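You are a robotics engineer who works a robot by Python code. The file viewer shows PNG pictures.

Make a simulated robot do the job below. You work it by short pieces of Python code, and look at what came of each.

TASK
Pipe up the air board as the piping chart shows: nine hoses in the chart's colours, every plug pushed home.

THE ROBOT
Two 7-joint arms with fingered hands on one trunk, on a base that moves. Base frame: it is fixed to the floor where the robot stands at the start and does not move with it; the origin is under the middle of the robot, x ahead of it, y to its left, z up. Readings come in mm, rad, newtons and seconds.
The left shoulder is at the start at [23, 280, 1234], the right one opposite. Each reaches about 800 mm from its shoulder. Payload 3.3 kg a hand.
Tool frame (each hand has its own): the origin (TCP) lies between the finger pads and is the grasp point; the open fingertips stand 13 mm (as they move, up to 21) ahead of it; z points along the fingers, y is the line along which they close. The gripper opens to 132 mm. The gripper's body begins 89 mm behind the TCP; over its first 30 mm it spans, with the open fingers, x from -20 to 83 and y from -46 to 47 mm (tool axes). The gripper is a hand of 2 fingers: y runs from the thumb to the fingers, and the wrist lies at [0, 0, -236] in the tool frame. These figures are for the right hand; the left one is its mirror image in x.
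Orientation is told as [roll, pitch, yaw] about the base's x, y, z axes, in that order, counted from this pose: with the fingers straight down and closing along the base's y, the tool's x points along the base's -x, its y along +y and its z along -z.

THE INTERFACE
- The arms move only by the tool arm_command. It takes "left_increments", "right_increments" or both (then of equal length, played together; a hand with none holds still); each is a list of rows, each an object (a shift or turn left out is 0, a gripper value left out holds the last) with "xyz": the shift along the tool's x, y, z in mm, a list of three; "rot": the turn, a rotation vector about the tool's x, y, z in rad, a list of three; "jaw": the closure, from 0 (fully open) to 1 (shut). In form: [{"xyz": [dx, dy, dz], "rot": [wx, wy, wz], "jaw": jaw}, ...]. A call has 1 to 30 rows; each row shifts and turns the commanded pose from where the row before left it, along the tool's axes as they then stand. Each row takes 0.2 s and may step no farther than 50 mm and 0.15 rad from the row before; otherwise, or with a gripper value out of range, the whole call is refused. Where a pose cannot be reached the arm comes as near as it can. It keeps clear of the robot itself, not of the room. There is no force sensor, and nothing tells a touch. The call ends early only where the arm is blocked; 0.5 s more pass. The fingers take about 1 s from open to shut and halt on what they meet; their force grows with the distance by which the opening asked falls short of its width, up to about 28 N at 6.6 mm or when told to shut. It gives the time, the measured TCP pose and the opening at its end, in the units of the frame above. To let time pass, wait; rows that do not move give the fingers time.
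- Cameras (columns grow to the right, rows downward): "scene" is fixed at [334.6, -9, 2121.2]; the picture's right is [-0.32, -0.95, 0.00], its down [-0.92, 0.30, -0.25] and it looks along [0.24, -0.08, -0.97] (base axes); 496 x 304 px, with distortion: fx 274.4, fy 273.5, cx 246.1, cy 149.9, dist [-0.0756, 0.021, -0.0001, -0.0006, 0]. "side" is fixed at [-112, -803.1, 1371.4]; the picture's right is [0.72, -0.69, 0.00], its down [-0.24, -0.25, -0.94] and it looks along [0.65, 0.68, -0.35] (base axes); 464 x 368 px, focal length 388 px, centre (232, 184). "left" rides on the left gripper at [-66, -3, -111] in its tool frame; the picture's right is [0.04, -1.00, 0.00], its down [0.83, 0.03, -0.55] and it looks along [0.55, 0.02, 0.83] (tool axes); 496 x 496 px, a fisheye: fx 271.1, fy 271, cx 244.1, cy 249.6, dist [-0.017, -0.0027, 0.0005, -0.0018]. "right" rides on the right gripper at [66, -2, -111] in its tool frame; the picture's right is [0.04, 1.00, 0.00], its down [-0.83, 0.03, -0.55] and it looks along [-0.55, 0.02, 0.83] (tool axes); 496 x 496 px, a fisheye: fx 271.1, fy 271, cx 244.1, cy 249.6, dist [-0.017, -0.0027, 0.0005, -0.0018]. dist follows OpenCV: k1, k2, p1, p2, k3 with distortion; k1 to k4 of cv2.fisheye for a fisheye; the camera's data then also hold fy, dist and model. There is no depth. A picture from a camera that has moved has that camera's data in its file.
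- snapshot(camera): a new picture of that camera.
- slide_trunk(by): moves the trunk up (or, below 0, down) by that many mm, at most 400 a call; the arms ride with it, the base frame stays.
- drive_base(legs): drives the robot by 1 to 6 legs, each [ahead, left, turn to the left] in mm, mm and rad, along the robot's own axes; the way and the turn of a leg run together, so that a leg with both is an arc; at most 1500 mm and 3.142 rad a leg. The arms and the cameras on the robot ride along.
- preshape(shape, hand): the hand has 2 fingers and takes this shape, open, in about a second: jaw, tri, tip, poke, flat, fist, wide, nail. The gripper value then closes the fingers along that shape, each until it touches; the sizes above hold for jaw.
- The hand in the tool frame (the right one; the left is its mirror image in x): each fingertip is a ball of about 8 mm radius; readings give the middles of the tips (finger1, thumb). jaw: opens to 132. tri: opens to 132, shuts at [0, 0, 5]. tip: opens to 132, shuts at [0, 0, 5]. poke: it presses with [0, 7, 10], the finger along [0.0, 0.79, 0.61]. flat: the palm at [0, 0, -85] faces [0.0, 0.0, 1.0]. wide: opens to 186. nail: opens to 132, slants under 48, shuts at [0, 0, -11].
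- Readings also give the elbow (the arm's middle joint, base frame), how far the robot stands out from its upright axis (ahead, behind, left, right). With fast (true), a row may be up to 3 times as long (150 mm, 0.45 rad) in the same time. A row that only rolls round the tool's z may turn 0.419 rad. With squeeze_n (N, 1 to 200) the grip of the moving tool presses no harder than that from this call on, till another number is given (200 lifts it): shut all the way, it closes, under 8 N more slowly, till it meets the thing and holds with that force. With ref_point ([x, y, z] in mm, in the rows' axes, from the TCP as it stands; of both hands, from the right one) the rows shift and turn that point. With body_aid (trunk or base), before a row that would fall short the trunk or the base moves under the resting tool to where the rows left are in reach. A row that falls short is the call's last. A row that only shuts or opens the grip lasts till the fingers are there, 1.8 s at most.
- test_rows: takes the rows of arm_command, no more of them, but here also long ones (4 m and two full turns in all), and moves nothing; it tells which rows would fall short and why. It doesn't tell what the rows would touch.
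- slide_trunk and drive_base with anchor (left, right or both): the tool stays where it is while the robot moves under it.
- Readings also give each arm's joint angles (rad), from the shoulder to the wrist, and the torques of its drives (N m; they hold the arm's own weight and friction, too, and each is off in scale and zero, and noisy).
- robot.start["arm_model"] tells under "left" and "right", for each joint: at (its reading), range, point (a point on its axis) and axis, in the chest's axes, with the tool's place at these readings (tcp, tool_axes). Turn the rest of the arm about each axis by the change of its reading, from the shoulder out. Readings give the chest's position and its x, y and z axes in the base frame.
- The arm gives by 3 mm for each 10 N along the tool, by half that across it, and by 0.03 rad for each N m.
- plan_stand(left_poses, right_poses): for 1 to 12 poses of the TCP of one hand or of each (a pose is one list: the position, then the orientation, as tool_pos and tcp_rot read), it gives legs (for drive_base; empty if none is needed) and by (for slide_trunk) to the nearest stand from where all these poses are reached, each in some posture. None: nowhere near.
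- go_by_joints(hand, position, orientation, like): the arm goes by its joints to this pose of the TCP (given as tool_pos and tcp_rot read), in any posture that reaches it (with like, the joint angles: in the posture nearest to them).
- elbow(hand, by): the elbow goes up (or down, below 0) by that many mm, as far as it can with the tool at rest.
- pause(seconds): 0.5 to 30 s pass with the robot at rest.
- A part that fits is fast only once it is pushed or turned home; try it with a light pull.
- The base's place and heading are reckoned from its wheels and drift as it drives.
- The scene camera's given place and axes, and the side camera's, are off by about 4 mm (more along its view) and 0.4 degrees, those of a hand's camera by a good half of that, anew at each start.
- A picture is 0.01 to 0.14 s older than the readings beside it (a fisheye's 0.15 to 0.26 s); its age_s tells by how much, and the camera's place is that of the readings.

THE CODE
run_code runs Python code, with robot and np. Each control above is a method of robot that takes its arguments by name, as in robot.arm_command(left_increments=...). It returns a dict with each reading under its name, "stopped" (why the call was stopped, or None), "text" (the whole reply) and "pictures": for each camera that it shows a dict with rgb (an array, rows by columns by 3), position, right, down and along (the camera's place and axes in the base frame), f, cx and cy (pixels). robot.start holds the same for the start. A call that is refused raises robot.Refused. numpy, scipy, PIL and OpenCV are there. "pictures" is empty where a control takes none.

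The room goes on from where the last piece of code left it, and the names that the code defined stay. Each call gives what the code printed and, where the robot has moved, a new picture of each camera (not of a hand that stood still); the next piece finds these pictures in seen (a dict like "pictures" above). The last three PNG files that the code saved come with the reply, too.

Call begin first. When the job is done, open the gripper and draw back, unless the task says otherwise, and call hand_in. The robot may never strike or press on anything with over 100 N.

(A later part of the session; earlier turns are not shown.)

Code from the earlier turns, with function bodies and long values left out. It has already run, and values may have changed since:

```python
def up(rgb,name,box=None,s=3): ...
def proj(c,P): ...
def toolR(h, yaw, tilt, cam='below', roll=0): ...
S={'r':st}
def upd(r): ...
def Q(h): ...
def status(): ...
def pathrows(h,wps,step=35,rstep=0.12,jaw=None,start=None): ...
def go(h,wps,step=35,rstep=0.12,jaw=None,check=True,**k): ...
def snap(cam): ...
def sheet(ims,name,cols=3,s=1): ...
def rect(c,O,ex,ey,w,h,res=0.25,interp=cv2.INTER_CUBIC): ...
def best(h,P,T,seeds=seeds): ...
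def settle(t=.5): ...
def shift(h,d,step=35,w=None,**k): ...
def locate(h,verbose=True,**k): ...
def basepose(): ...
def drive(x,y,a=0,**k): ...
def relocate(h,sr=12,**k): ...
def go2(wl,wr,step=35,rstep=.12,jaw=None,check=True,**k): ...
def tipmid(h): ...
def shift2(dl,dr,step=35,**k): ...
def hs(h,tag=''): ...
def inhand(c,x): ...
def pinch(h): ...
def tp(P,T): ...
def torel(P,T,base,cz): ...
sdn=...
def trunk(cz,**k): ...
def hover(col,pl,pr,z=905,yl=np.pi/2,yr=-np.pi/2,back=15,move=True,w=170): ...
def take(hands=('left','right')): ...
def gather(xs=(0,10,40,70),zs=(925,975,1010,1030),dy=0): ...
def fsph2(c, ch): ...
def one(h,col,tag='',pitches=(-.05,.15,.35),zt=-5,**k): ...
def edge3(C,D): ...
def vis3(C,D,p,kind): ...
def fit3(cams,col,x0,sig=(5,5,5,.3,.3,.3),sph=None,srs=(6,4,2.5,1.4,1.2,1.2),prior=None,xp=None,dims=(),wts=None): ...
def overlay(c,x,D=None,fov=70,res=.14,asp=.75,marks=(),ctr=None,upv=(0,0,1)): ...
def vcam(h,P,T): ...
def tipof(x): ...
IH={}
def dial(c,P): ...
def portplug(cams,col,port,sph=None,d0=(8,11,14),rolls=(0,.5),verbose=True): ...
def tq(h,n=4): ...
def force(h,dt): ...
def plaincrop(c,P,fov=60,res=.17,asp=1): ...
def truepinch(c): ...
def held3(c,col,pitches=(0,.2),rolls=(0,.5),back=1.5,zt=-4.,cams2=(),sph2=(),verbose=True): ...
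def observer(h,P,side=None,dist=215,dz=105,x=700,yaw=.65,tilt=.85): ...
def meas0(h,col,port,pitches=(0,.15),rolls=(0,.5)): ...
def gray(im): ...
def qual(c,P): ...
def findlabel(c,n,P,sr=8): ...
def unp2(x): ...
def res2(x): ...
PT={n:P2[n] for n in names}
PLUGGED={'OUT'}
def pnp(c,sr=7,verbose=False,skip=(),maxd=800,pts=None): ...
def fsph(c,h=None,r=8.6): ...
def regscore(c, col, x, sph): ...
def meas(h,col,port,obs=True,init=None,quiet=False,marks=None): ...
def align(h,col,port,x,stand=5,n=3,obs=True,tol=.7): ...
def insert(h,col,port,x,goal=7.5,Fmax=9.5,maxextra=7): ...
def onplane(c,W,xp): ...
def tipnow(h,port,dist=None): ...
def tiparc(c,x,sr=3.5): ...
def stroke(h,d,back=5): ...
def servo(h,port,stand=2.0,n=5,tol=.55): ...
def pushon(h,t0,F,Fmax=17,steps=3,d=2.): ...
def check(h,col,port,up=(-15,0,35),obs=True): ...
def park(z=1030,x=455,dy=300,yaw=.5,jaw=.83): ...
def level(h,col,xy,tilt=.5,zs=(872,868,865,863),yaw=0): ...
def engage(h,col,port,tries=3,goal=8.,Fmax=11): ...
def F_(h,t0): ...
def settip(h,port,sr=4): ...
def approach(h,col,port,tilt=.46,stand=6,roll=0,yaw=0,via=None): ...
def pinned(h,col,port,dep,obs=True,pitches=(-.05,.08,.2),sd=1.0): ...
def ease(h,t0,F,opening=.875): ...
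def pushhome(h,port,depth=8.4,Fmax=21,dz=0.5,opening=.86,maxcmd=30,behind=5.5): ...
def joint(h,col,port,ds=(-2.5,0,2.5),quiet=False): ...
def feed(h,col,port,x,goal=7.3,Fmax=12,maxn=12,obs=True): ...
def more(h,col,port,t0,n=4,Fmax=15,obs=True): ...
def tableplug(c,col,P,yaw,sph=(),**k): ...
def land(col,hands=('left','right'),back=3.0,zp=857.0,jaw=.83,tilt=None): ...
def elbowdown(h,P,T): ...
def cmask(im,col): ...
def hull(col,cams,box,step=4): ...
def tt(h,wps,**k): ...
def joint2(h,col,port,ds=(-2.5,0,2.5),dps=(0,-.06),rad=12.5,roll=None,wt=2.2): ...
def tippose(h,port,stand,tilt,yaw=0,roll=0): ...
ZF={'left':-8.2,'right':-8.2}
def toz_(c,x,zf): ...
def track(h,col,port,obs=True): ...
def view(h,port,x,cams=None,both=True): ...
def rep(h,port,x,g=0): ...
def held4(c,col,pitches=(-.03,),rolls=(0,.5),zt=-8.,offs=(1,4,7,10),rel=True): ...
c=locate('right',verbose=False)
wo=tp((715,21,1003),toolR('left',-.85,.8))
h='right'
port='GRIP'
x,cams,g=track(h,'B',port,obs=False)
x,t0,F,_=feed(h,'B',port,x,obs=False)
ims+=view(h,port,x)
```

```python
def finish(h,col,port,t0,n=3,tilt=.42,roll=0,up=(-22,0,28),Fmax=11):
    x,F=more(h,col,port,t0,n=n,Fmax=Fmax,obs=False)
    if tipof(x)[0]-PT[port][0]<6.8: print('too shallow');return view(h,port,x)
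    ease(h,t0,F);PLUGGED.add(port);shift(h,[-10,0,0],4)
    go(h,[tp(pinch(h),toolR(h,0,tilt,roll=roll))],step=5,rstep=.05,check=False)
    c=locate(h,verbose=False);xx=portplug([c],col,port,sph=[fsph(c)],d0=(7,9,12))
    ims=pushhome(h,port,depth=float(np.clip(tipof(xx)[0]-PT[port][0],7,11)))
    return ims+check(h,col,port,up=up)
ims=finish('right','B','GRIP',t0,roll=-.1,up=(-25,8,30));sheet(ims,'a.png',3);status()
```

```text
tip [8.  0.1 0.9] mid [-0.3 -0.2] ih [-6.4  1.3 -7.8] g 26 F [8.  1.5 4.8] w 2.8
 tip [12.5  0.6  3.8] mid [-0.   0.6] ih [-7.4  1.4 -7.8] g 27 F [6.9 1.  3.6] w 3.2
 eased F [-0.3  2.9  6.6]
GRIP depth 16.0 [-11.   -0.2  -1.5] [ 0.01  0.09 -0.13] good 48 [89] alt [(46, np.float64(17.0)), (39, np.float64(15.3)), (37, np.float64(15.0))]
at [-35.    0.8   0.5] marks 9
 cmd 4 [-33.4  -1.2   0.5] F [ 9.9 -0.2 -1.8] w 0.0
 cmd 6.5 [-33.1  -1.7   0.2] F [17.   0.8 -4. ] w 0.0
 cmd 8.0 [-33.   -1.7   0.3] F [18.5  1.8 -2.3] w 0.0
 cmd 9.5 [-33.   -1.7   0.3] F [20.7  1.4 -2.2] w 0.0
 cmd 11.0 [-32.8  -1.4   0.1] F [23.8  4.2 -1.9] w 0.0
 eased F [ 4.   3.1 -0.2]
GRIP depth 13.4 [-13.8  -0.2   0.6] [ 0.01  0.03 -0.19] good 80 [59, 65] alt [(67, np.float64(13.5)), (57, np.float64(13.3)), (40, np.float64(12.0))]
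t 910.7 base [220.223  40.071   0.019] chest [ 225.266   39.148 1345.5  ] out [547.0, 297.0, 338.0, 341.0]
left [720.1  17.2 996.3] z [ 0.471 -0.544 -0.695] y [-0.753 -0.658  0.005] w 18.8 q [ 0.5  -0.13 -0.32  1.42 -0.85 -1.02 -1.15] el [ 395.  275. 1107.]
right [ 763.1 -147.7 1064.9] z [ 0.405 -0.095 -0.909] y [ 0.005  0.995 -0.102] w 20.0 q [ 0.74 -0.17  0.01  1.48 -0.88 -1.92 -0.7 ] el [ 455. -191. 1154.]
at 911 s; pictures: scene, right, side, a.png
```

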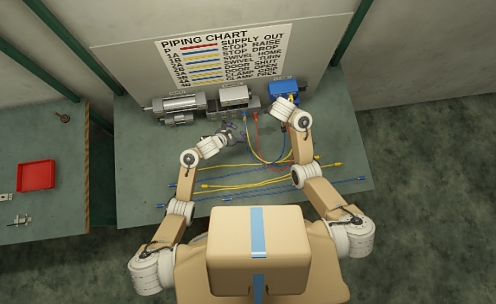

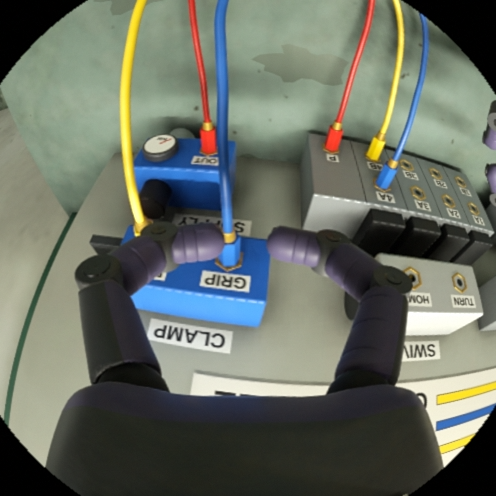

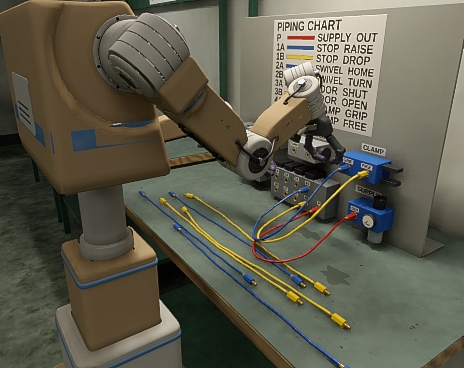

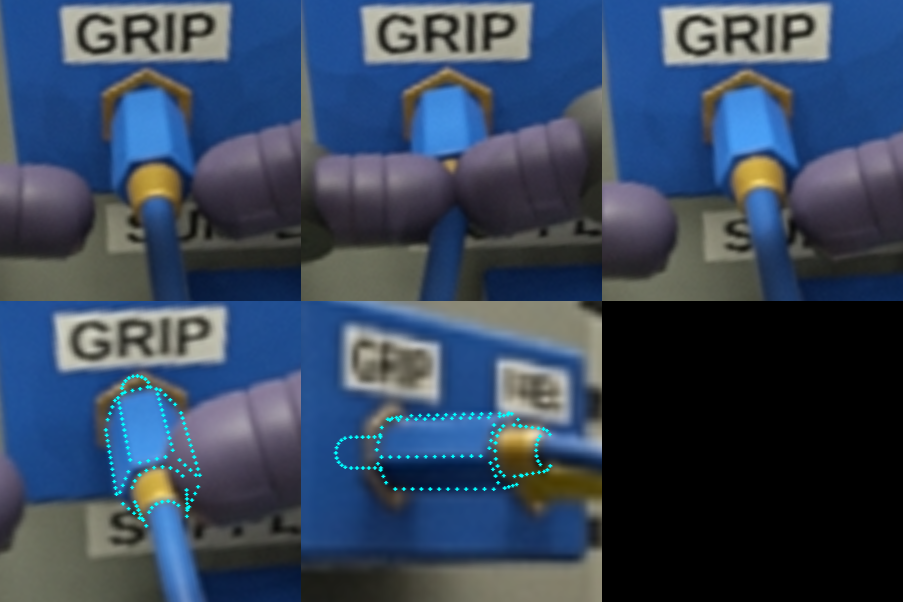

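```python
h='right'
go(h,[tp(pinch(h)+[-5,0,15],toolR(h,0,.6)),tp((715,-190,1095),toolR(h,0,.6))],step=15,rstep=.06,check=False)
park(z=1060,x=455,dy=300);status()
def top(): up(rect(snap('scene'),(620,30,856),(0,-1,0),(-1,0,0),1240,520,1.),'t.png',None,1)
drive(120,0,0);top()
```

```text
t 916.6 base [220.241  39.973   0.019] chest [ 224.978   38.487 1346.1  ] out [490.0, 297.0, 353.0, 401.0]
left [ 679.3  343.5 1053.9] z [ 0.458  0.254 -0.852] y [ 0.482 -0.876 -0.003] w 22.1 q [ 0.4   0.04 -0.04  2.01 -0.59 -1.97 -0.56] el [ 373.  332. 1088.]
right [ 679.9 -265.3 1050.4] z [ 0.466 -0.252 -0.848] y [0.477 0.879 0.001] w 21.6 q [ 0.37  0.23 -0.24  2.06 -0.17 -1.94 -0.7 ] el [ 369. -304. 1091.]
at 918 s; pictures: scene, right, left, side, t.png
```

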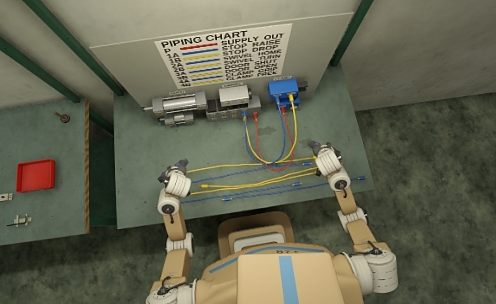

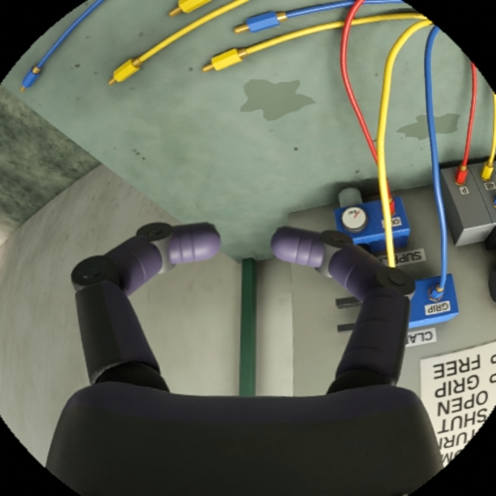

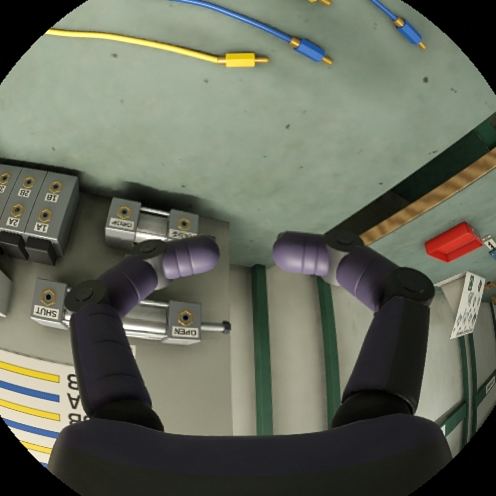

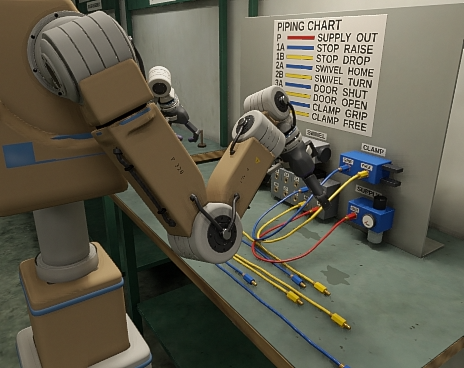

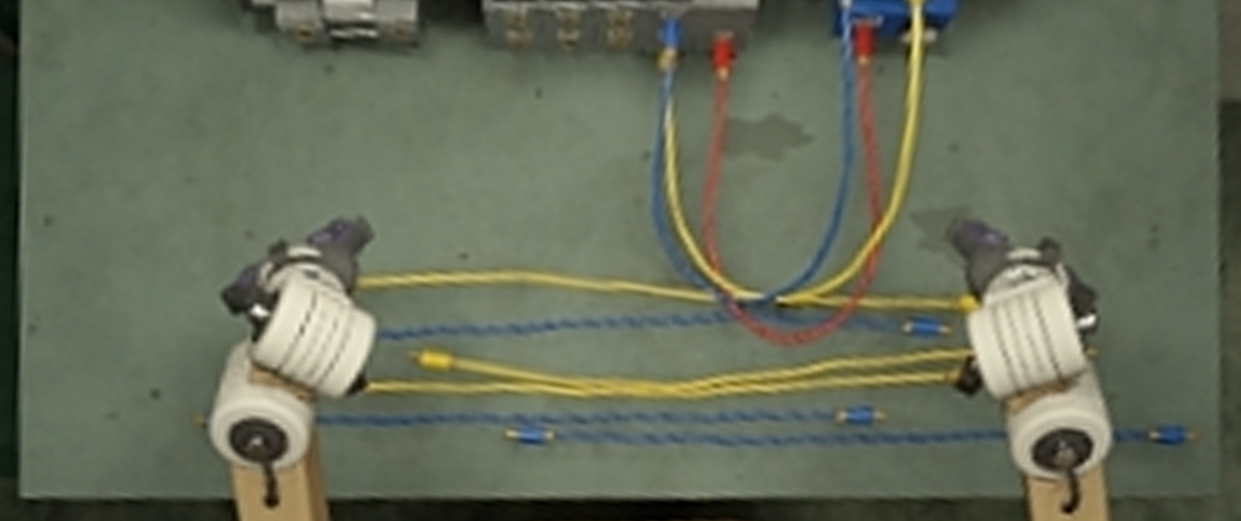

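```python
TILT=.4
trunk(1400);drive(168,-5,0);relocate('left')
def pre(pl,pr,yl=np.pi/2,yr=-np.pi/2,z=985):
    wl=tp((pl[0],pl[1],z),toolR('left',yl,TILT));wr=tp((pr[0],pr[1],z),toolR('right',yr,TILT))
    go2([wl],[wr],step=30,rstep=.1)
pre((587,311),(576,-335),yl=2.0)
hover('Y',(587,311),(576,-321),yl=2.0,back=5);status()
```

```text
pnp ['LOPEN', 'LSHUT', 'SHUT', 'LDROP', 'DROP', 'L2A', 'L1B', 'L2B', 'L3B', 'L1A', '1A'] dp [-0.48 -0.58 -0.6 ] dr [ 0.6 -1.6  1.7] rms 0.05
Traceback (most recent call last):
  File "code138", line 6, in <module>
    pre((587,311),(576,-335),yl=2.0)
    ~~~^^^^^^^^^^^^^^^^^^^^^^^^^^^^^
  File "code138", line 5, in pre
    go2([wl],[wr],step=30,rstep=.1)
    ~~~^^^^^^^^^^^^^^^^^^^^^^^^^^^^
  File "code22", line 17, in go2
    if 'every row is in reach' not in t['text']: raise RuntimeError('test: '+t['text'])
                                                 ^^^^^^^^^^^^^^^^^^^^^^^^^^^^^^^^^^^^^^
RuntimeError: test: left hand would fall short: row 7, 8, 10 (row 7: joint 6 at its end (1 is at the shoulder); short by 3.0 mm and 0.052 rad; another posture of the arm reaches the last pose; with body_aid the robot looks for a place from which the rows are in reach)
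left fingertips at the last pose, as now bent (base frame): [[649.0, 207.0, 985.0], [611.0, 197.0, 985.0]]
right fingertips at the last pose, as now bent (base frame): [[523.0, -435.0, 984.0], [485.0, -428.0, 984.0]]
at 922 s; pictures: scene, right, left, side
```

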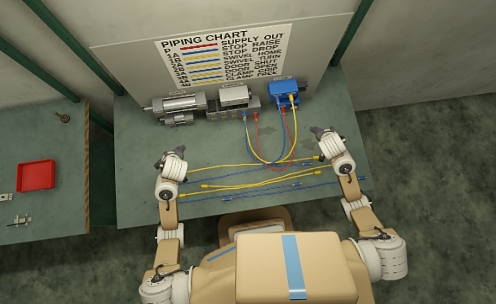

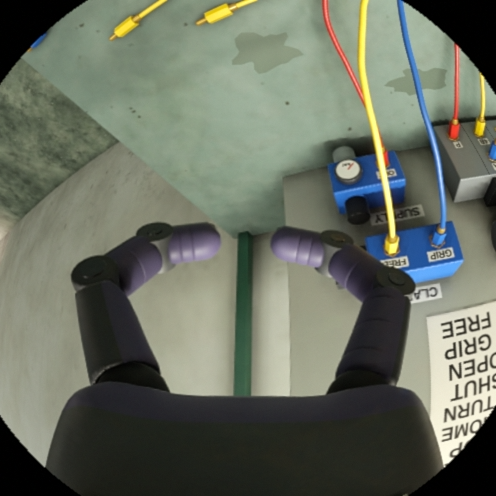

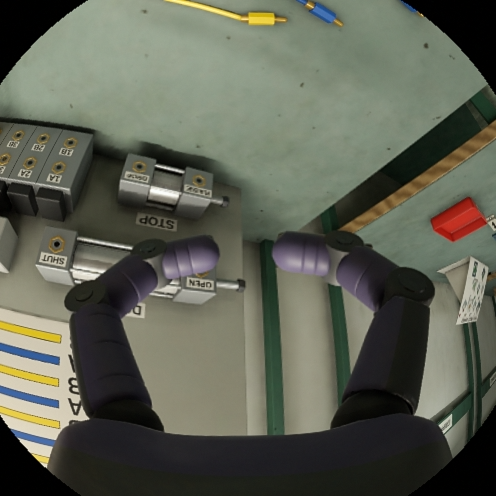

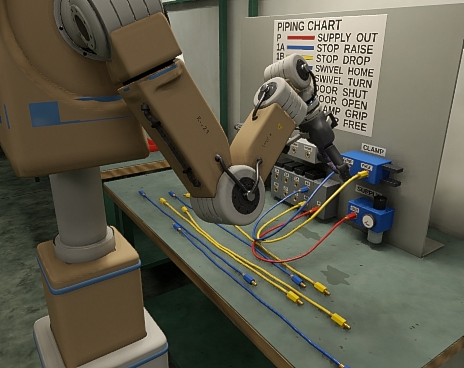

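```python
def pre(pl,pr,yl=1.1,yr=-1.0,z=955):
    wl=None if pl is None else tp((pl[0]+25,pl[1],z),toolR('left',yl,.5));wr=None if pr is None else tp((pr[0]+15,pr[1]-10,z),toolR('right',yr,.5))
    go2([wl],[wr],step=30,rstep=.1)
pre((587,311),(576,-325))
hover('Y',(587,311),(576,-321),yl=2.0,back=5);status()
```

```text
plug Y [589.23 304.98 859.1    2.03   0.    -0.  ] score 1.19 good 59
plug Y [ 578.43 -321.02  859.1    -1.59    0.03   -0.05] score 1.18 good 70
t 926.8 base [165.227  -8.322   0.016] chest [ 169.112   -6.198 1401.   ] out [512.0, 299.0, 356.0, 398.0]
left [585.9 310.  896.3] z [-0.167  0.356 -0.919] y [ 0.91   0.414 -0.005] w 22.1 q [ 0.6   0.07 -0.47  0.91  0.14 -1.71  0.59] el [ 365.  283. 1175.]
right [ 579.3 -321.2  897.9] z [-0.004 -0.388 -0.921] y [ 1.    -0.006 -0.002] w 21.6 q [ 0.41  0.21 -0.54  1.28  0.13 -1.72  0.31] el [ 321. -332. 1149.]
at 927 s; pictures: scene, right, left, side, p.png
```

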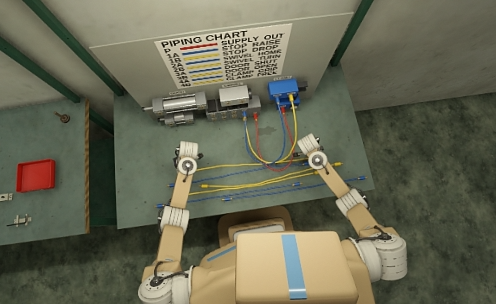

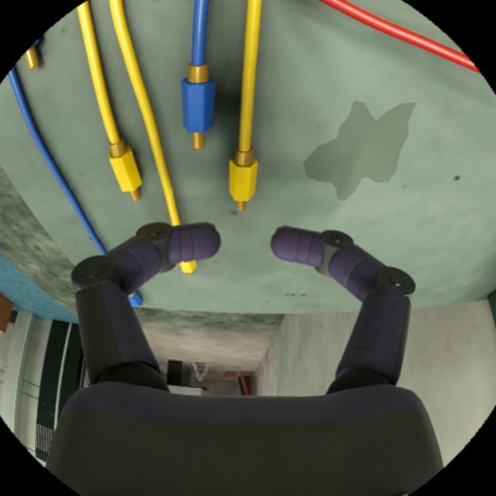

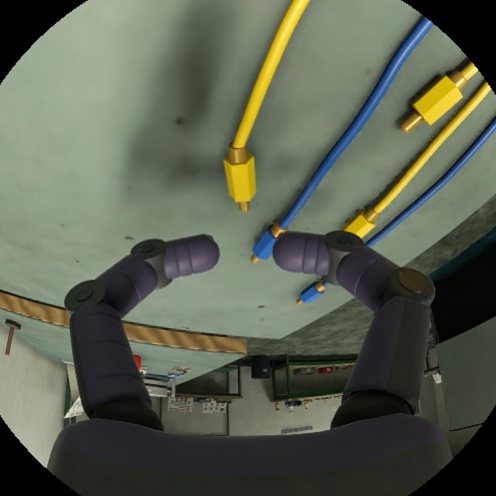

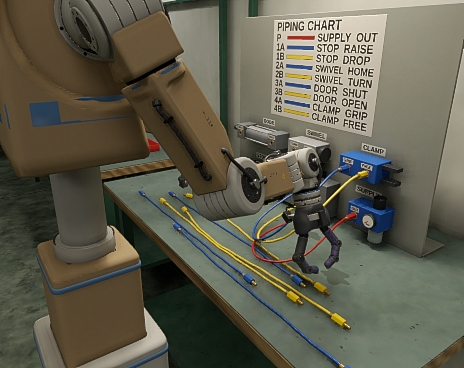

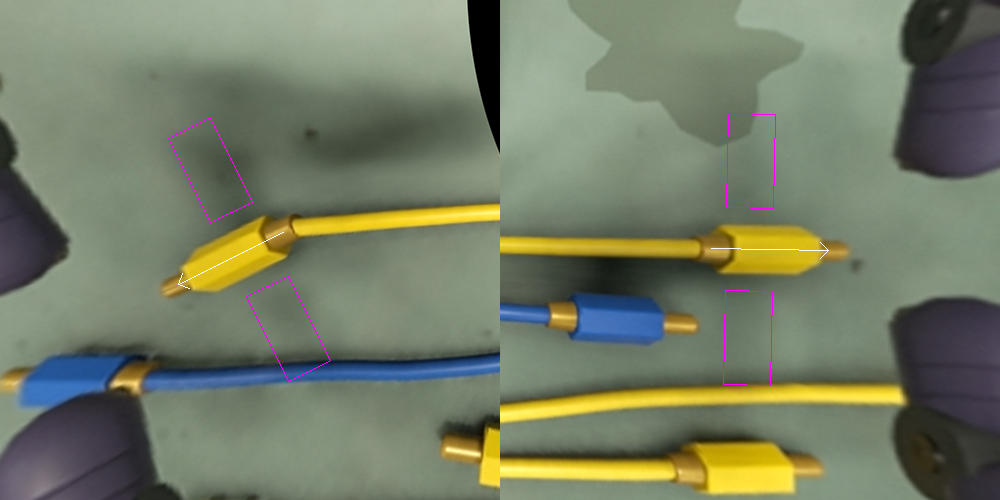

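```python
ims=land('Y',back=2.0);ims+=take();sheet(ims,'a.png',2,2)
```

```text
left refit [ 0.96  1.5  -0.    0.  ] good 58
right refit [-1.21 -0.45 -0.    0.  ] good 63
left pinch [591.5 304.5 858.1] err [ 0.5 -0.2 -1. ]
right pinch [ 576.9 -319.6  858.5] err [-0.4 -0.1 -0.6]
landed [589.6 308.3 847.9] w 23.1 tips [[0.3, 19.1, -10.6], [-0.3, -18.5, -11.7]] d 37.6
landed [ 576.8 -323.8  848.4] w 22.9 tips [[-1.2, 18.5, -11.6], [0.0, -19.4, -12.0]] d 37.9
shut [589.6 309.2 848.4] w 13.1 tips [[0.3, 12.3, -11.9], [-0.5, -15.2, -12.7]] d 27.5
shut [ 578.5 -324.   848.3] w 14.8 tips [[-0.4, 13.7, -12.0], [0.2, -15.2, -12.0]] d 28.9
lifted [589.7 309.7 875.3] w 8.2 tips [[-0.3, 11.2, -11.0], [-0.6, -13.3, -12.0]] d 24.5
lifted [ 575.5 -324.4  874. ] w 8.8 tips [[0.9, 12.4, -10.7], [-0.2, -13.1, -12.1]] d 25.5
at 938 s; pictures: scene, right, left, side, a.png
```

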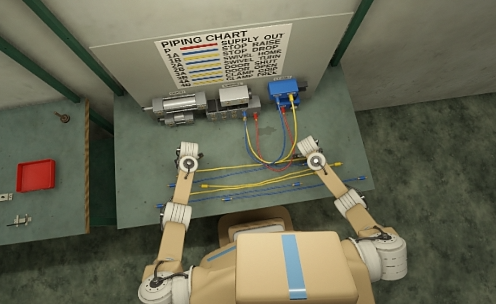

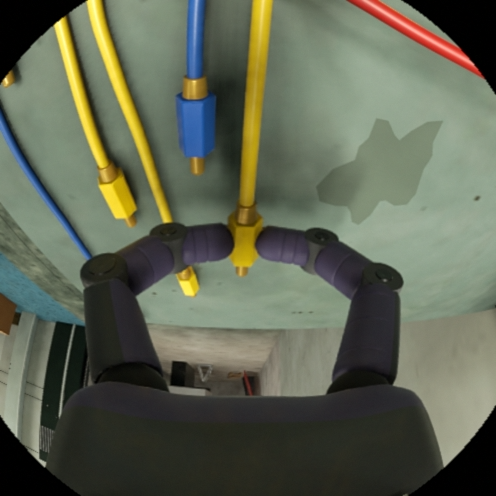

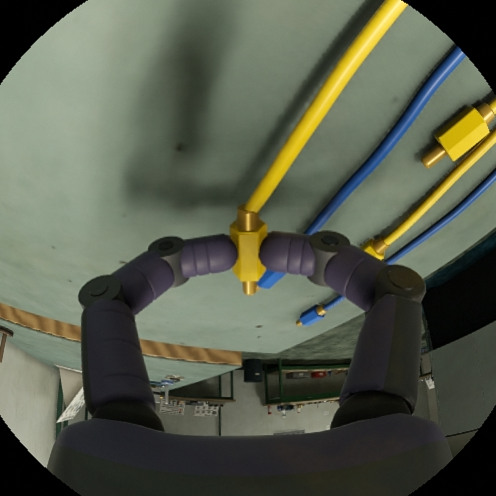

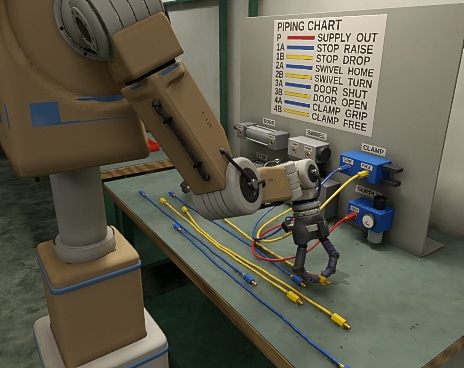

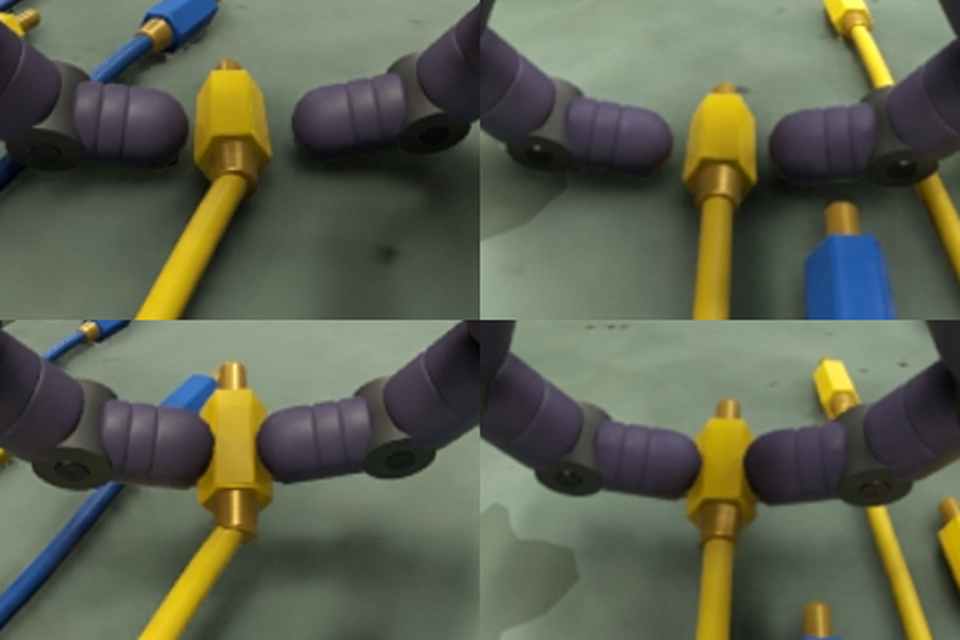

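```python
go2([tp((582,300,893),toolR('left',1.6,TILT))],[tp((576,-317,893),toolR('right',-1.57,TILT))],step=10,rstep=.08,check=False)
b=basepose();drive(b[0]-125,b[1],0);settle();top();hs('left');hs('right')
```

```text
[459.6 302.6 882.9] w 8.2 tips [[-0.3, 11.2, -11.0], [-0.6, -13.3, -12.0]] d 24.5
 [ 454.2 -321.8  883.6] w 8.7 tips [[0.9, 12.4, -10.7], [-0.2, -13.1, -12.1]] d 25.5
at 942 s; pictures: scene, right, left, side, t.png
```

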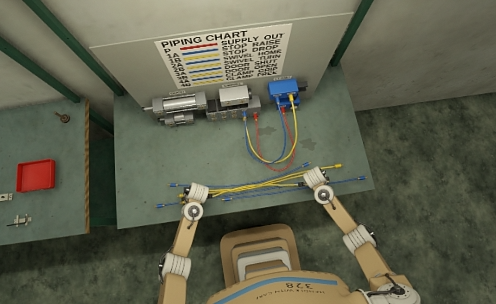

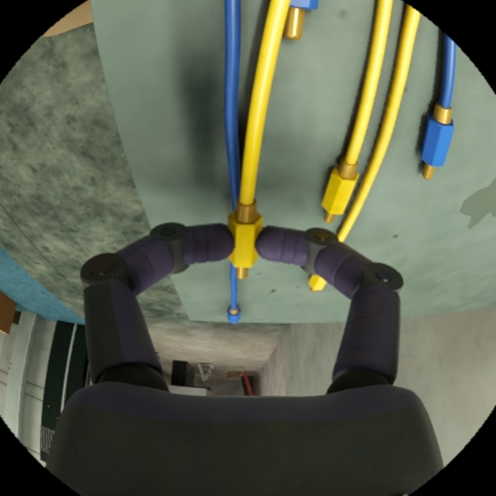

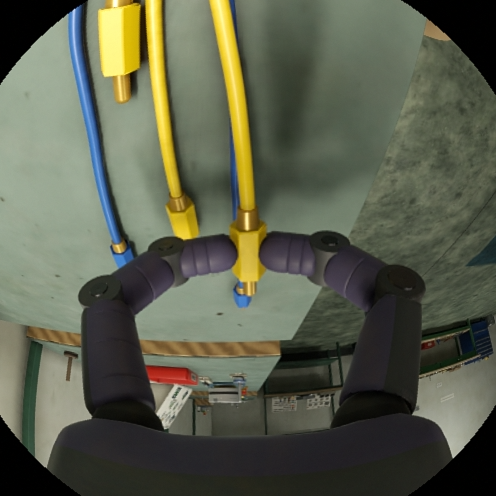

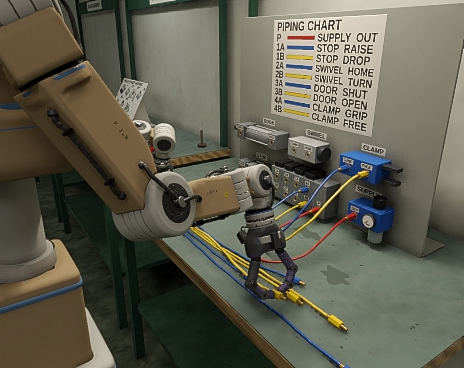

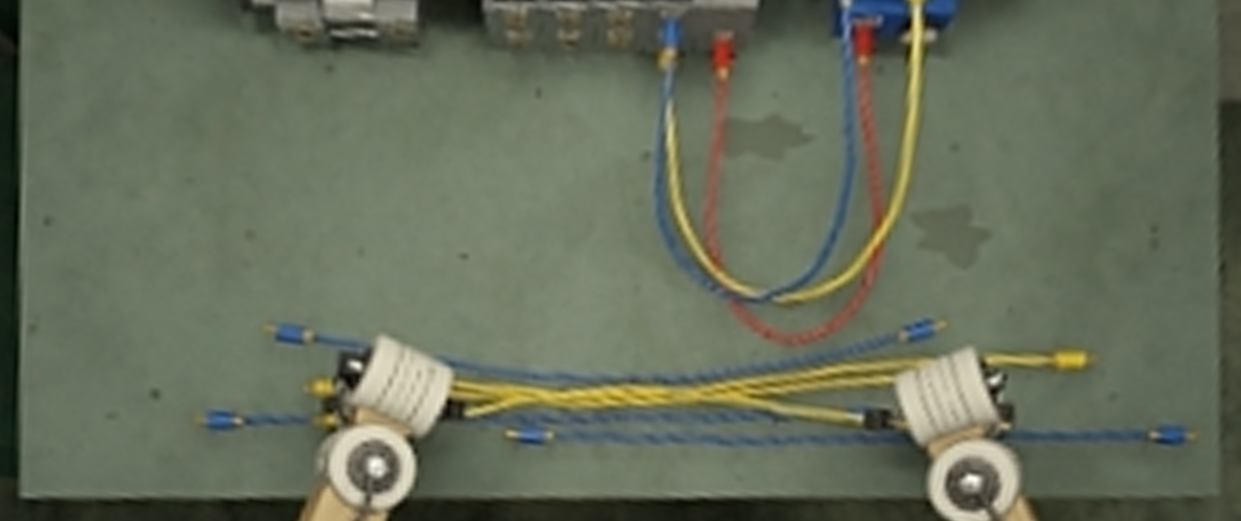

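```python
shift2([0,0,60],[0,0,60],15);settle();top()
```

```text
at 944 s; pictures: scene, right, left, side, t.png
```

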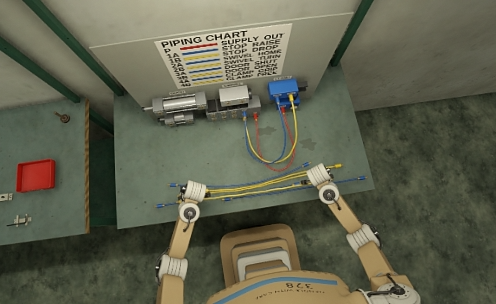

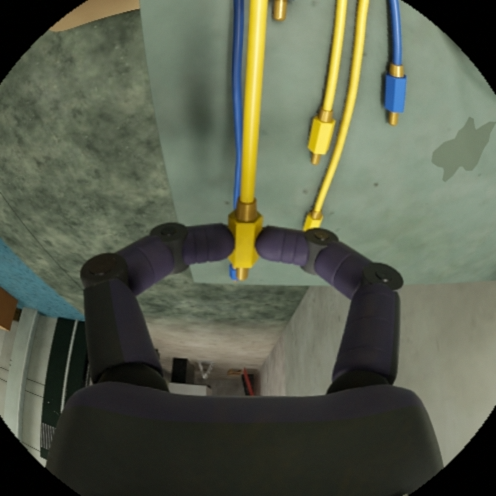

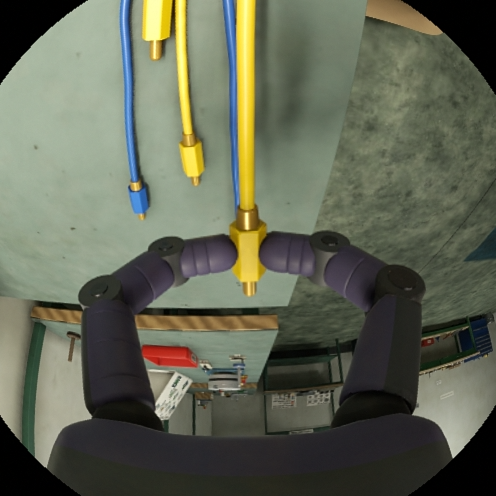

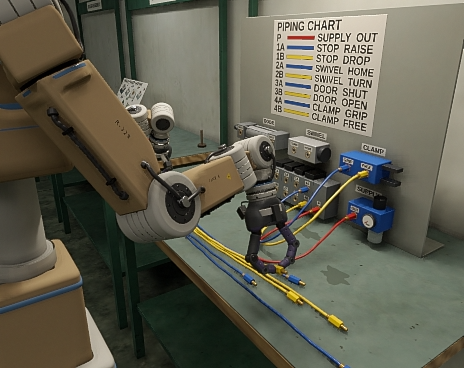

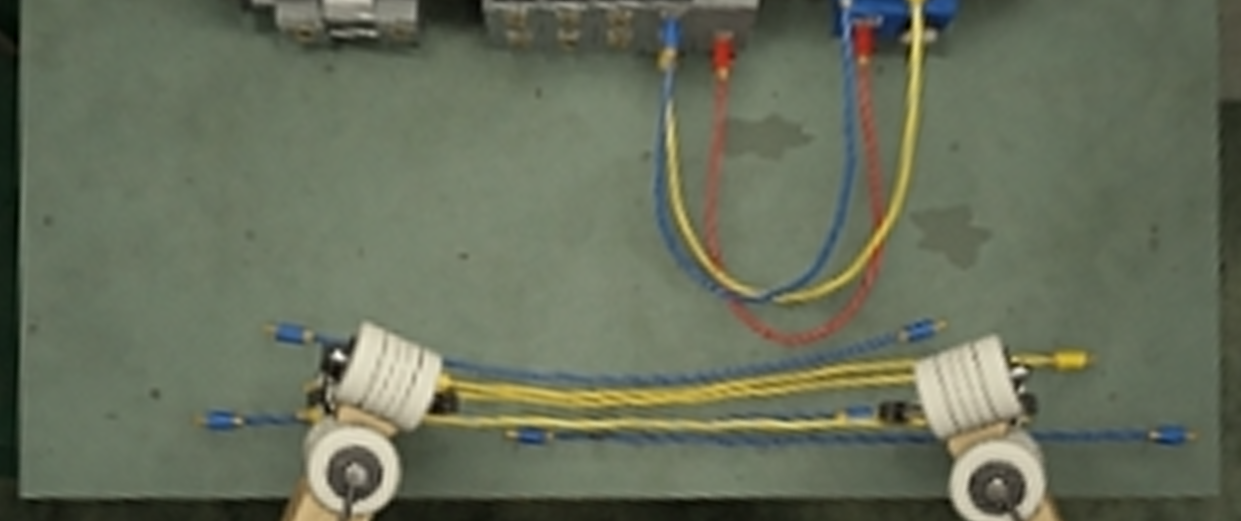

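```python
TILT=.55
gather(xs=(0,5,25,45),zs=(975,1015,1040,1050));trunk(1340,anchor='both');status()
print(sdn)
def reach(h,P,T,base,cz):
    p,R=torel(*tp(P,T),base,cz);m,q=best(h,p,R,seeds=sdn);return (round(m,2),None if q is None else q.round(2).tolist())
for base in((215,235,0),(195,290,0),(222,200,0)):
    for cz in(1330,1290,1250):
        print(base,cz,reach('right',(808,126,892),toolR('right',0,.25),base,cz))
```

```text
t 949.8 base [38.478 -8.131  0.017] chest [  45.744   -5.6   1339.4  ] out [479.0, 312.0, 337.0, 334.0]
left [ 509.   179.5 1042.3] z [ 0.523  0.001 -0.853] y [ 0.001 -1.     0.   ] w 8.1 q [ 0.36 -0.11 -0.16  1.98 -0.51 -1.84 -0.96] el [ 186.  240. 1083.]
right [ 507.8 -197.1 1043.8] z [ 0.526 -0.003 -0.85 ] y [ 0.001  1.    -0.003] w 8.8 q [ 0.34 -0.03 -0.21  2.05 -0.32 -1.85 -1.06] el [ 181. -273. 1076.]
[array([ 0.72,  0.1 , -0.85,  0.66, -0.75, -1.45,  1.3 ]), array([ 0.33,  0.26, -0.75,  1.31, -0.36, -1.76,  0.98]), array([ 0.75,  0.11, -0.08,  1.28, -0.91, -1.41, -0.61])]
(215, 235, 0) 1330 (-1, None)
(215, 235, 0) 1290 (-1, None)
(215, 235, 0) 1250 (np.float64(0.16), [1.1, -0.24, -0.27, 0.38, -0.19, -1.27, -1.04])
(195, 290, 0) 1330 (-1, None)
(195, 290, 0) 1290 (-1, None)
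(195, 290, 0) 1250 (np.float64(0.17), [1.19, -0.2, -0.13, 0.2, 0.0, -1.18, -1.33])
(222, 200, 0) 1330 (-1, None)
(222, 200, 0) 1290 (-1, None)
(222, 200, 0) 1250 (np.float64(0.05), [1.18, -0.35, -0.24, 0.2, 0.0, -1.19, -1.15])
at 950 s; pictures: scene, right, left, side
```

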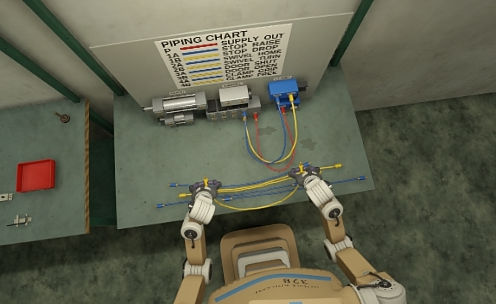

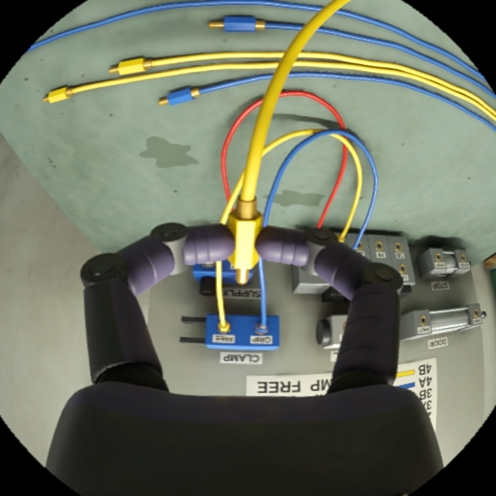

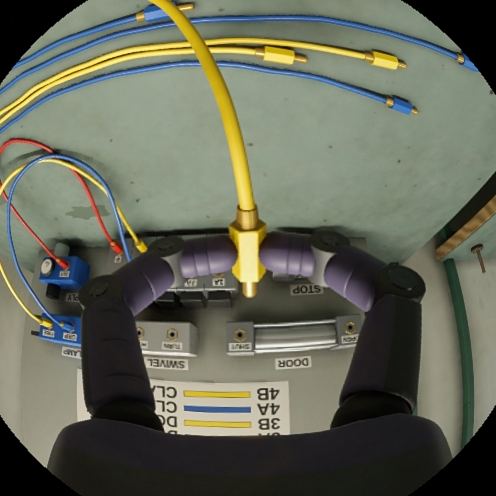

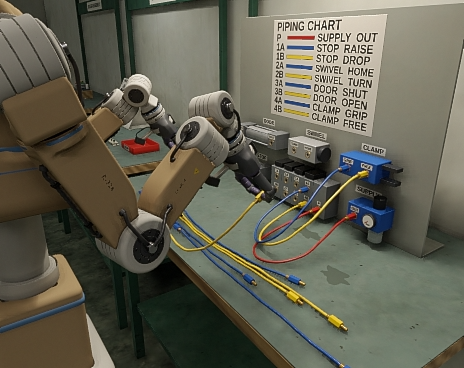

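```python
drive(213,235,0);relocate('left')
go2([tp((720,400,1060),toolR('left',0,.55))],[tp((730,126,1060),toolR('right',0,.55))],step=30)
r=trunk(1215);print(r['text'][-100:]);settle();status()
ims=[]
for h in('left','right'):
    c=locate(h,verbose=False);x=held4(c,'Y',offs=(0,3,6),pitches=(-.03,-.2));ims.append(overlay(c,x,fov=60,res=.15,asp=1))
sheet(ims,'a.png',2)
```

```text
pnp ['LOPEN', 'OPEN', 'LSHUT', 'LRAISE', 'RAISE', 'LDROP', 'L1B', 'L1A'] dp [1.98 1.3  0.05] dr [ 0.6 -2.1  4.1] rms 0.03
15.8]
chest axes: [[0.9869, -0.1595, -0.0241], [0.1595, 0.9872, -0.0001], [0.0238, -0.0038, 0.9997]]
t 956.6 base [213.265 235.588   0.024] chest [ 223.486  239.182 1215.7  ] out [525.0, 310.0, 337.0, 336.0]
left [725.6 401.3 924.3] z [ 0.521  0.001 -0.854] y [ 0.002 -1.     0.   ] w 8.1 q [ 0.54 -0.1  -0.24  1.78 -0.47 -1.78 -0.88] el [399. 486. 977.]
right [735.4 125.9 925.9] z [ 0.524 -0.    -0.851] y [-0.004  1.    -0.003] w 8.0 q [ 0.6  -0.08 -0.39  1.71 -0.39 -1.78 -0.77] el [417.  -7. 990.]
left tilt 0.55 plug [723.23 402.24 932.22  -0.01   0.56  -0.05] inhand [ 1.5 -1.8 -7.9] good 55 alt [(54, 0.56), (52, 0.53), (52, 0.53)] w 8.1
right tilt 0.55 plug [731.69 125.68 932.98  -0.     0.57   0.08] inhand [-0.7  0.5 -7.9] good 66 alt [(66, 0.57), (66, 0.57), (57, 0.57)] w 8.0
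at 958 s; pictures: scene, right, left, side, a.png
```

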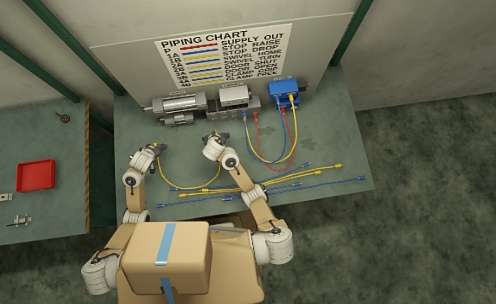

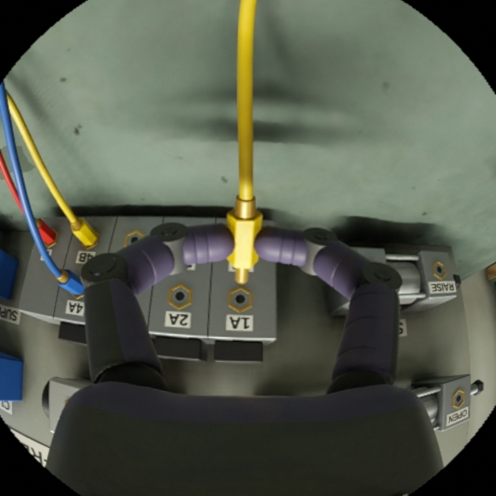

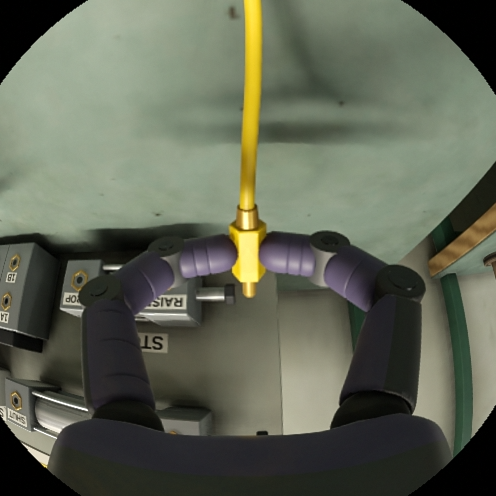

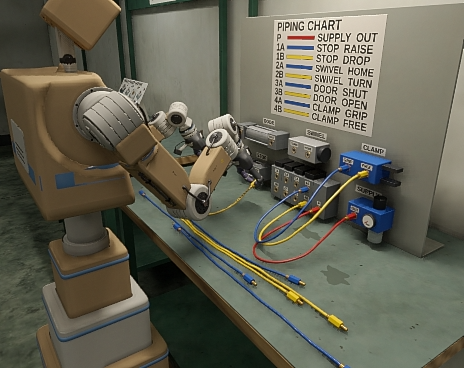

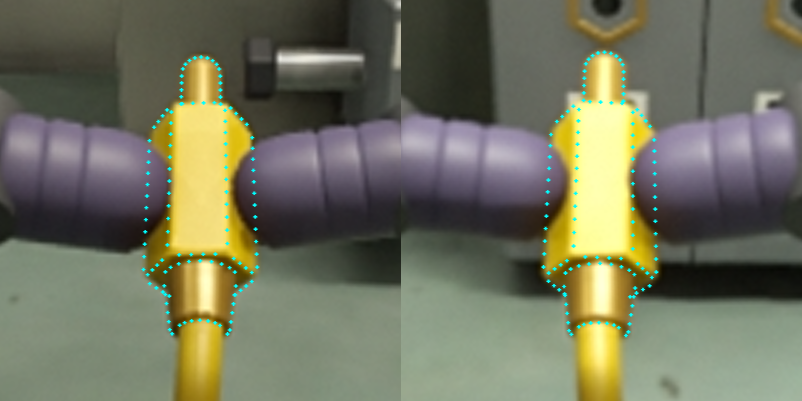

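```python
h='right';port='1B';wo=tp((722,310,895),toolR('left',-.85,.6));print(proj(vcam('left',*wo),PT[port]-[25,0,0]))
go2([tp((722,350,925),toolR('left',-.5,.6)),wo],[tp((750,126,905),toolR(h,0,.4)),tippose(h,port,22,.22)],step=15,rstep=.07)
x,ims=joint2(h,'Y',port,ds=(-4,-2,0,2,4),roll=0);sheet(ims,'a.png',2);status()
```

```text
[192.729 312.557]
Traceback (most recent call last):
  File "code145", line 2, in <module>
    go2([tp((722,350,925),toolR('left',-.5,.6)),wo],[tp((750,126,905),toolR(h,0,.4)),tippose(h,port,22,.22)],step=15,rstep=.07)
    ~~~^^^^^^^^^^^^^^^^^^^^^^^^^^^^^^^^^^^^^^^^^^^^^^^^^^^^^^^^^^^^^^^^^^^^^^^^^^^^^^^^^^^^^^^^^^^^^^^^^^^^^^^^^^^^^^^^^^^^^^^^
  File "code22", line 17, in go2
    if 'every row is in reach' not in t['text']: raise RuntimeError('test: '+t['text'])
                                                 ^^^^^^^^^^^^^^^^^^^^^^^^^^^^^^^^^^^^^^
RuntimeError: test: left hand would fall short: row 8, 9, 10, 11, 12, 13 (row 8: the arm would meet the robot's body; short by 7.0 mm and 0.07 rad; another posture of the arm reaches the last pose; with body_aid the robot looks for a place from which the rows are in reach)
left fingertips at the last pose, as now bent (base frame): [[752.0, 171.0, 895.0], [773.0, 184.0, 896.0]]
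right fingertips at the last pose, as now bent (base frame): [[781.0, -3.0, 888.0], [776.0, -26.0, 889.0]]
at 958 s; pictures: scene, side
```

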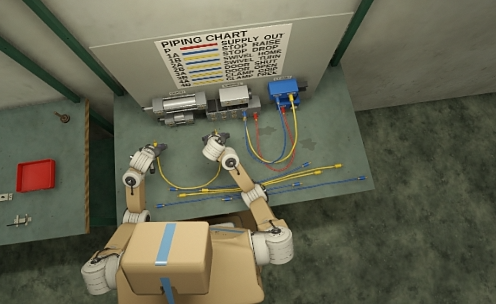

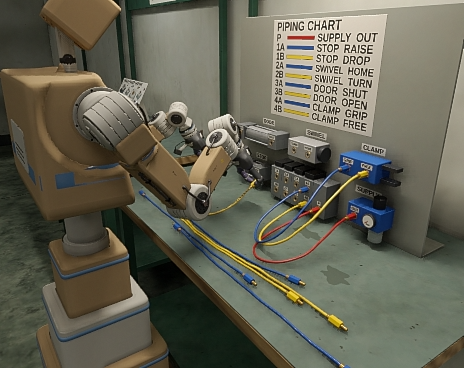

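```python
for P,yaw,tilt in(((745,310,900),-.85,.6),((745,310,900),-.85,.8),((745,280,900),-.85,.7),((722,280,900),-.85,.8),((722,280,900),-.6,.6),((700,260,895),-.55,.6),((690,270,895),-.5,.6),((760,310,900),-1.,.7)):
    wo=tp(P,toolR('left',yaw,tilt));v=vcam('left',*wo);d=PT[port]-[25,0,0]-v['position']
    print(P,yaw,tilt,proj(v,PT[port]-[25,0,0]).round(),'bear %.2f'%np.arctan2(d[1],d[0]),len(pathrows('left',[wo],15,.07)),tt('left',[wo],step=15,rstep=.07)[:100])
```

```text
(745, 310, 900) -0.85 0.6 [174. 306.] bear -1.14 13 left hand would fall short: row 7, 8, 9, 10, 11, 12, 13 (row 7: the arm would meet the robot's body;
(745, 310, 900) -0.85 0.8 [175. 274.] bear -1.14 13 left hand would fall short: row 4, 5, 6, 7, 8, 9, 10, 11, 12, 13 (row 4: the arm would meet the robo
(745, 280, 900) -0.85 0.7 [187. 287.] bear -1.09 13 left hand would fall short: row 6, 7, 8, 9, 10, 11, 12, 13 (row 6: the arm would meet the robot's bo
(722, 280, 900) -0.85 0.8 [206. 273.] bear -1.02 13 left hand would fall short: row 6, 7, 8, 9, 10, 11, 12, 13 (row 6: the arm would meet the robot's bo
(722, 280, 900) -0.6 0.6 [166. 301.] bear -0.93 9 left hand would fall short: row 6, 7, 8, 9 (row 6: the arm would meet the robot's body; short by 14.
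(700, 260, 895) -0.55 0.6 [187. 307.] bear -0.80 11 left hand would fall short: row 8, 9, 10, 11 (row 8: the arm would meet the robot's body; short by 1
(690, 270, 895) -0.5 0.6 [178. 309.] bear -0.78 10 left hand would fall short: row 8, 9, 10 (row 8: the arm would meet the robot's body; short by 7.0 m
(760, 310, 900) -1.0 0.7 [188. 290.] bear -1.24 15 left hand would fall short: row 6, 7, 8, 9, 10, 11, 12, 13, 14, 15 (row 6: the arm would meet the ro
at 958 s; pictures: scene, side
```

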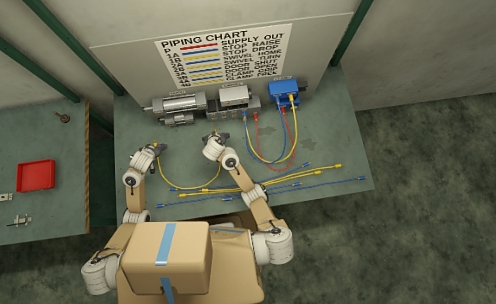

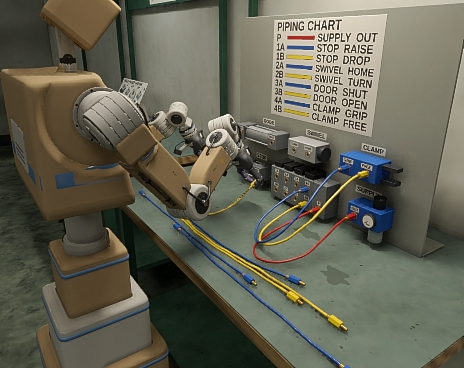

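```python
go('left',[tp((722,340,915),toolR('left',-.33,.6))],step=15,rstep=.07);status()
wo=tp((722,310,895),toolR('left',-.85,.6));print(len(pathrows('left',[wo],15,.07)),tt('left',[wo],step=15,rstep=.07))
```

```text
t 959.9 base [213.265 235.588   0.024] chest [ 223.405  239.066 1215.5  ] out [534.0, 310.0, 339.0, 336.0]
left [729.1 337.1 905.6] z [ 0.536 -0.184 -0.824] y [-0.325 -0.946  0.   ] w 8.1 q [ 0.47 -0.15 -0.37  1.73 -0.   -1.6  -1.52] el [383. 465. 968.]
right [735.4 125.8 925.7] z [ 0.524 -0.    -0.851] y [-0.004  1.    -0.003] w 8.0 q [ 0.6  -0.08 -0.39  1.71 -0.39 -1.78 -0.77] el [417.  -7. 990.]
8 left hand would fall short: row 1, 2, 3, 4, 5, 6, 7, 8 (row 1: the arm would meet the robot's body; short by 4.0 mm and 0.07 rad; another posture of t
at 960 s; pictures: scene, left, side
```

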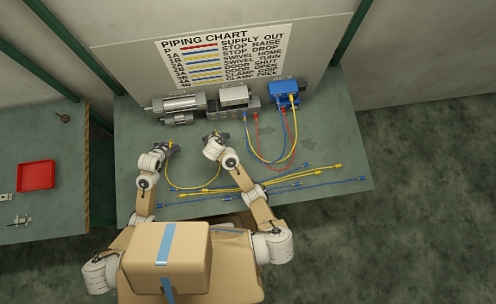

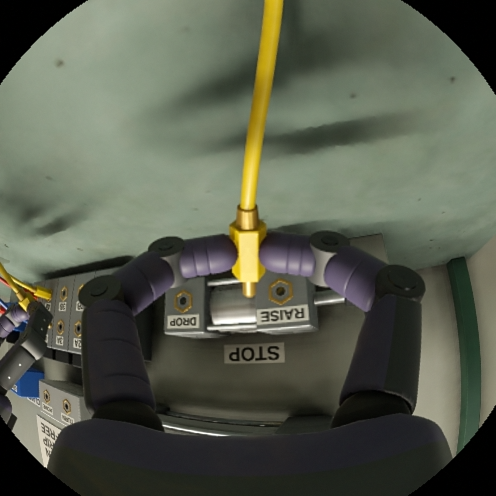

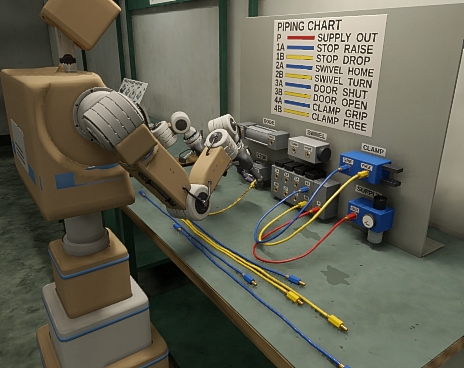

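```python
upd(robot.elbow(hand='left',by=45));status()
for yaw in(-.6,-.85):
    wo=tp((722,310,897),toolR('left',yaw,.6));print(len(pathrows('left',[wo],15,.07)),tt('left',[wo],step=15,rstep=.07), tt('left',[wo],step=40,rstep=.14))
```

```text
t 961.5 base [213.265 235.588   0.024] chest [ 223.441  238.869 1215.7  ] out [534.0, 310.0, 339.0, 336.0]
left [729.5 337.  905.3] z [ 0.537 -0.184 -0.824] y [-0.323 -0.947  0.001] w 8.1 q [ 0.6  -0.15 -0.64  1.61  1.18 -1.6  -2.4 ] el [407. 457. 987.]
right [735.3 125.7 925.7] z [ 0.524 -0.    -0.851] y [-0.004  1.    -0.003] w 8.0 q [ 0.6  -0.08 -0.39  1.71 -0.4  -1.77 -0.77] el [417.  -7. 990.]
4 left hand would fall short: row 1, 2, 3, 4 (row 1: the arm would meet the robot's body; short by 7.0 mm and 0.052 rad; another posture of the arm reac left hand would fall short: row 1, 2 (row 1: the arm would meet the robot's body; short by 16.0 mm and 0.122 rad; another posture of the arm reaches t
8 left hand would fall short: row 1, 2, 3, 4, 5, 6, 7, 8 (row 1: the arm would meet the robot's body; short by 3.0 mm and 0.052 rad; another posture of  left hand would fall short: row 1, 2, 3, 4 (row 1: the arm would meet the robot's body; short by 8.0 mm and 0.122 rad; another posture of the arm reac
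at 962 s; pictures: scene, side
```

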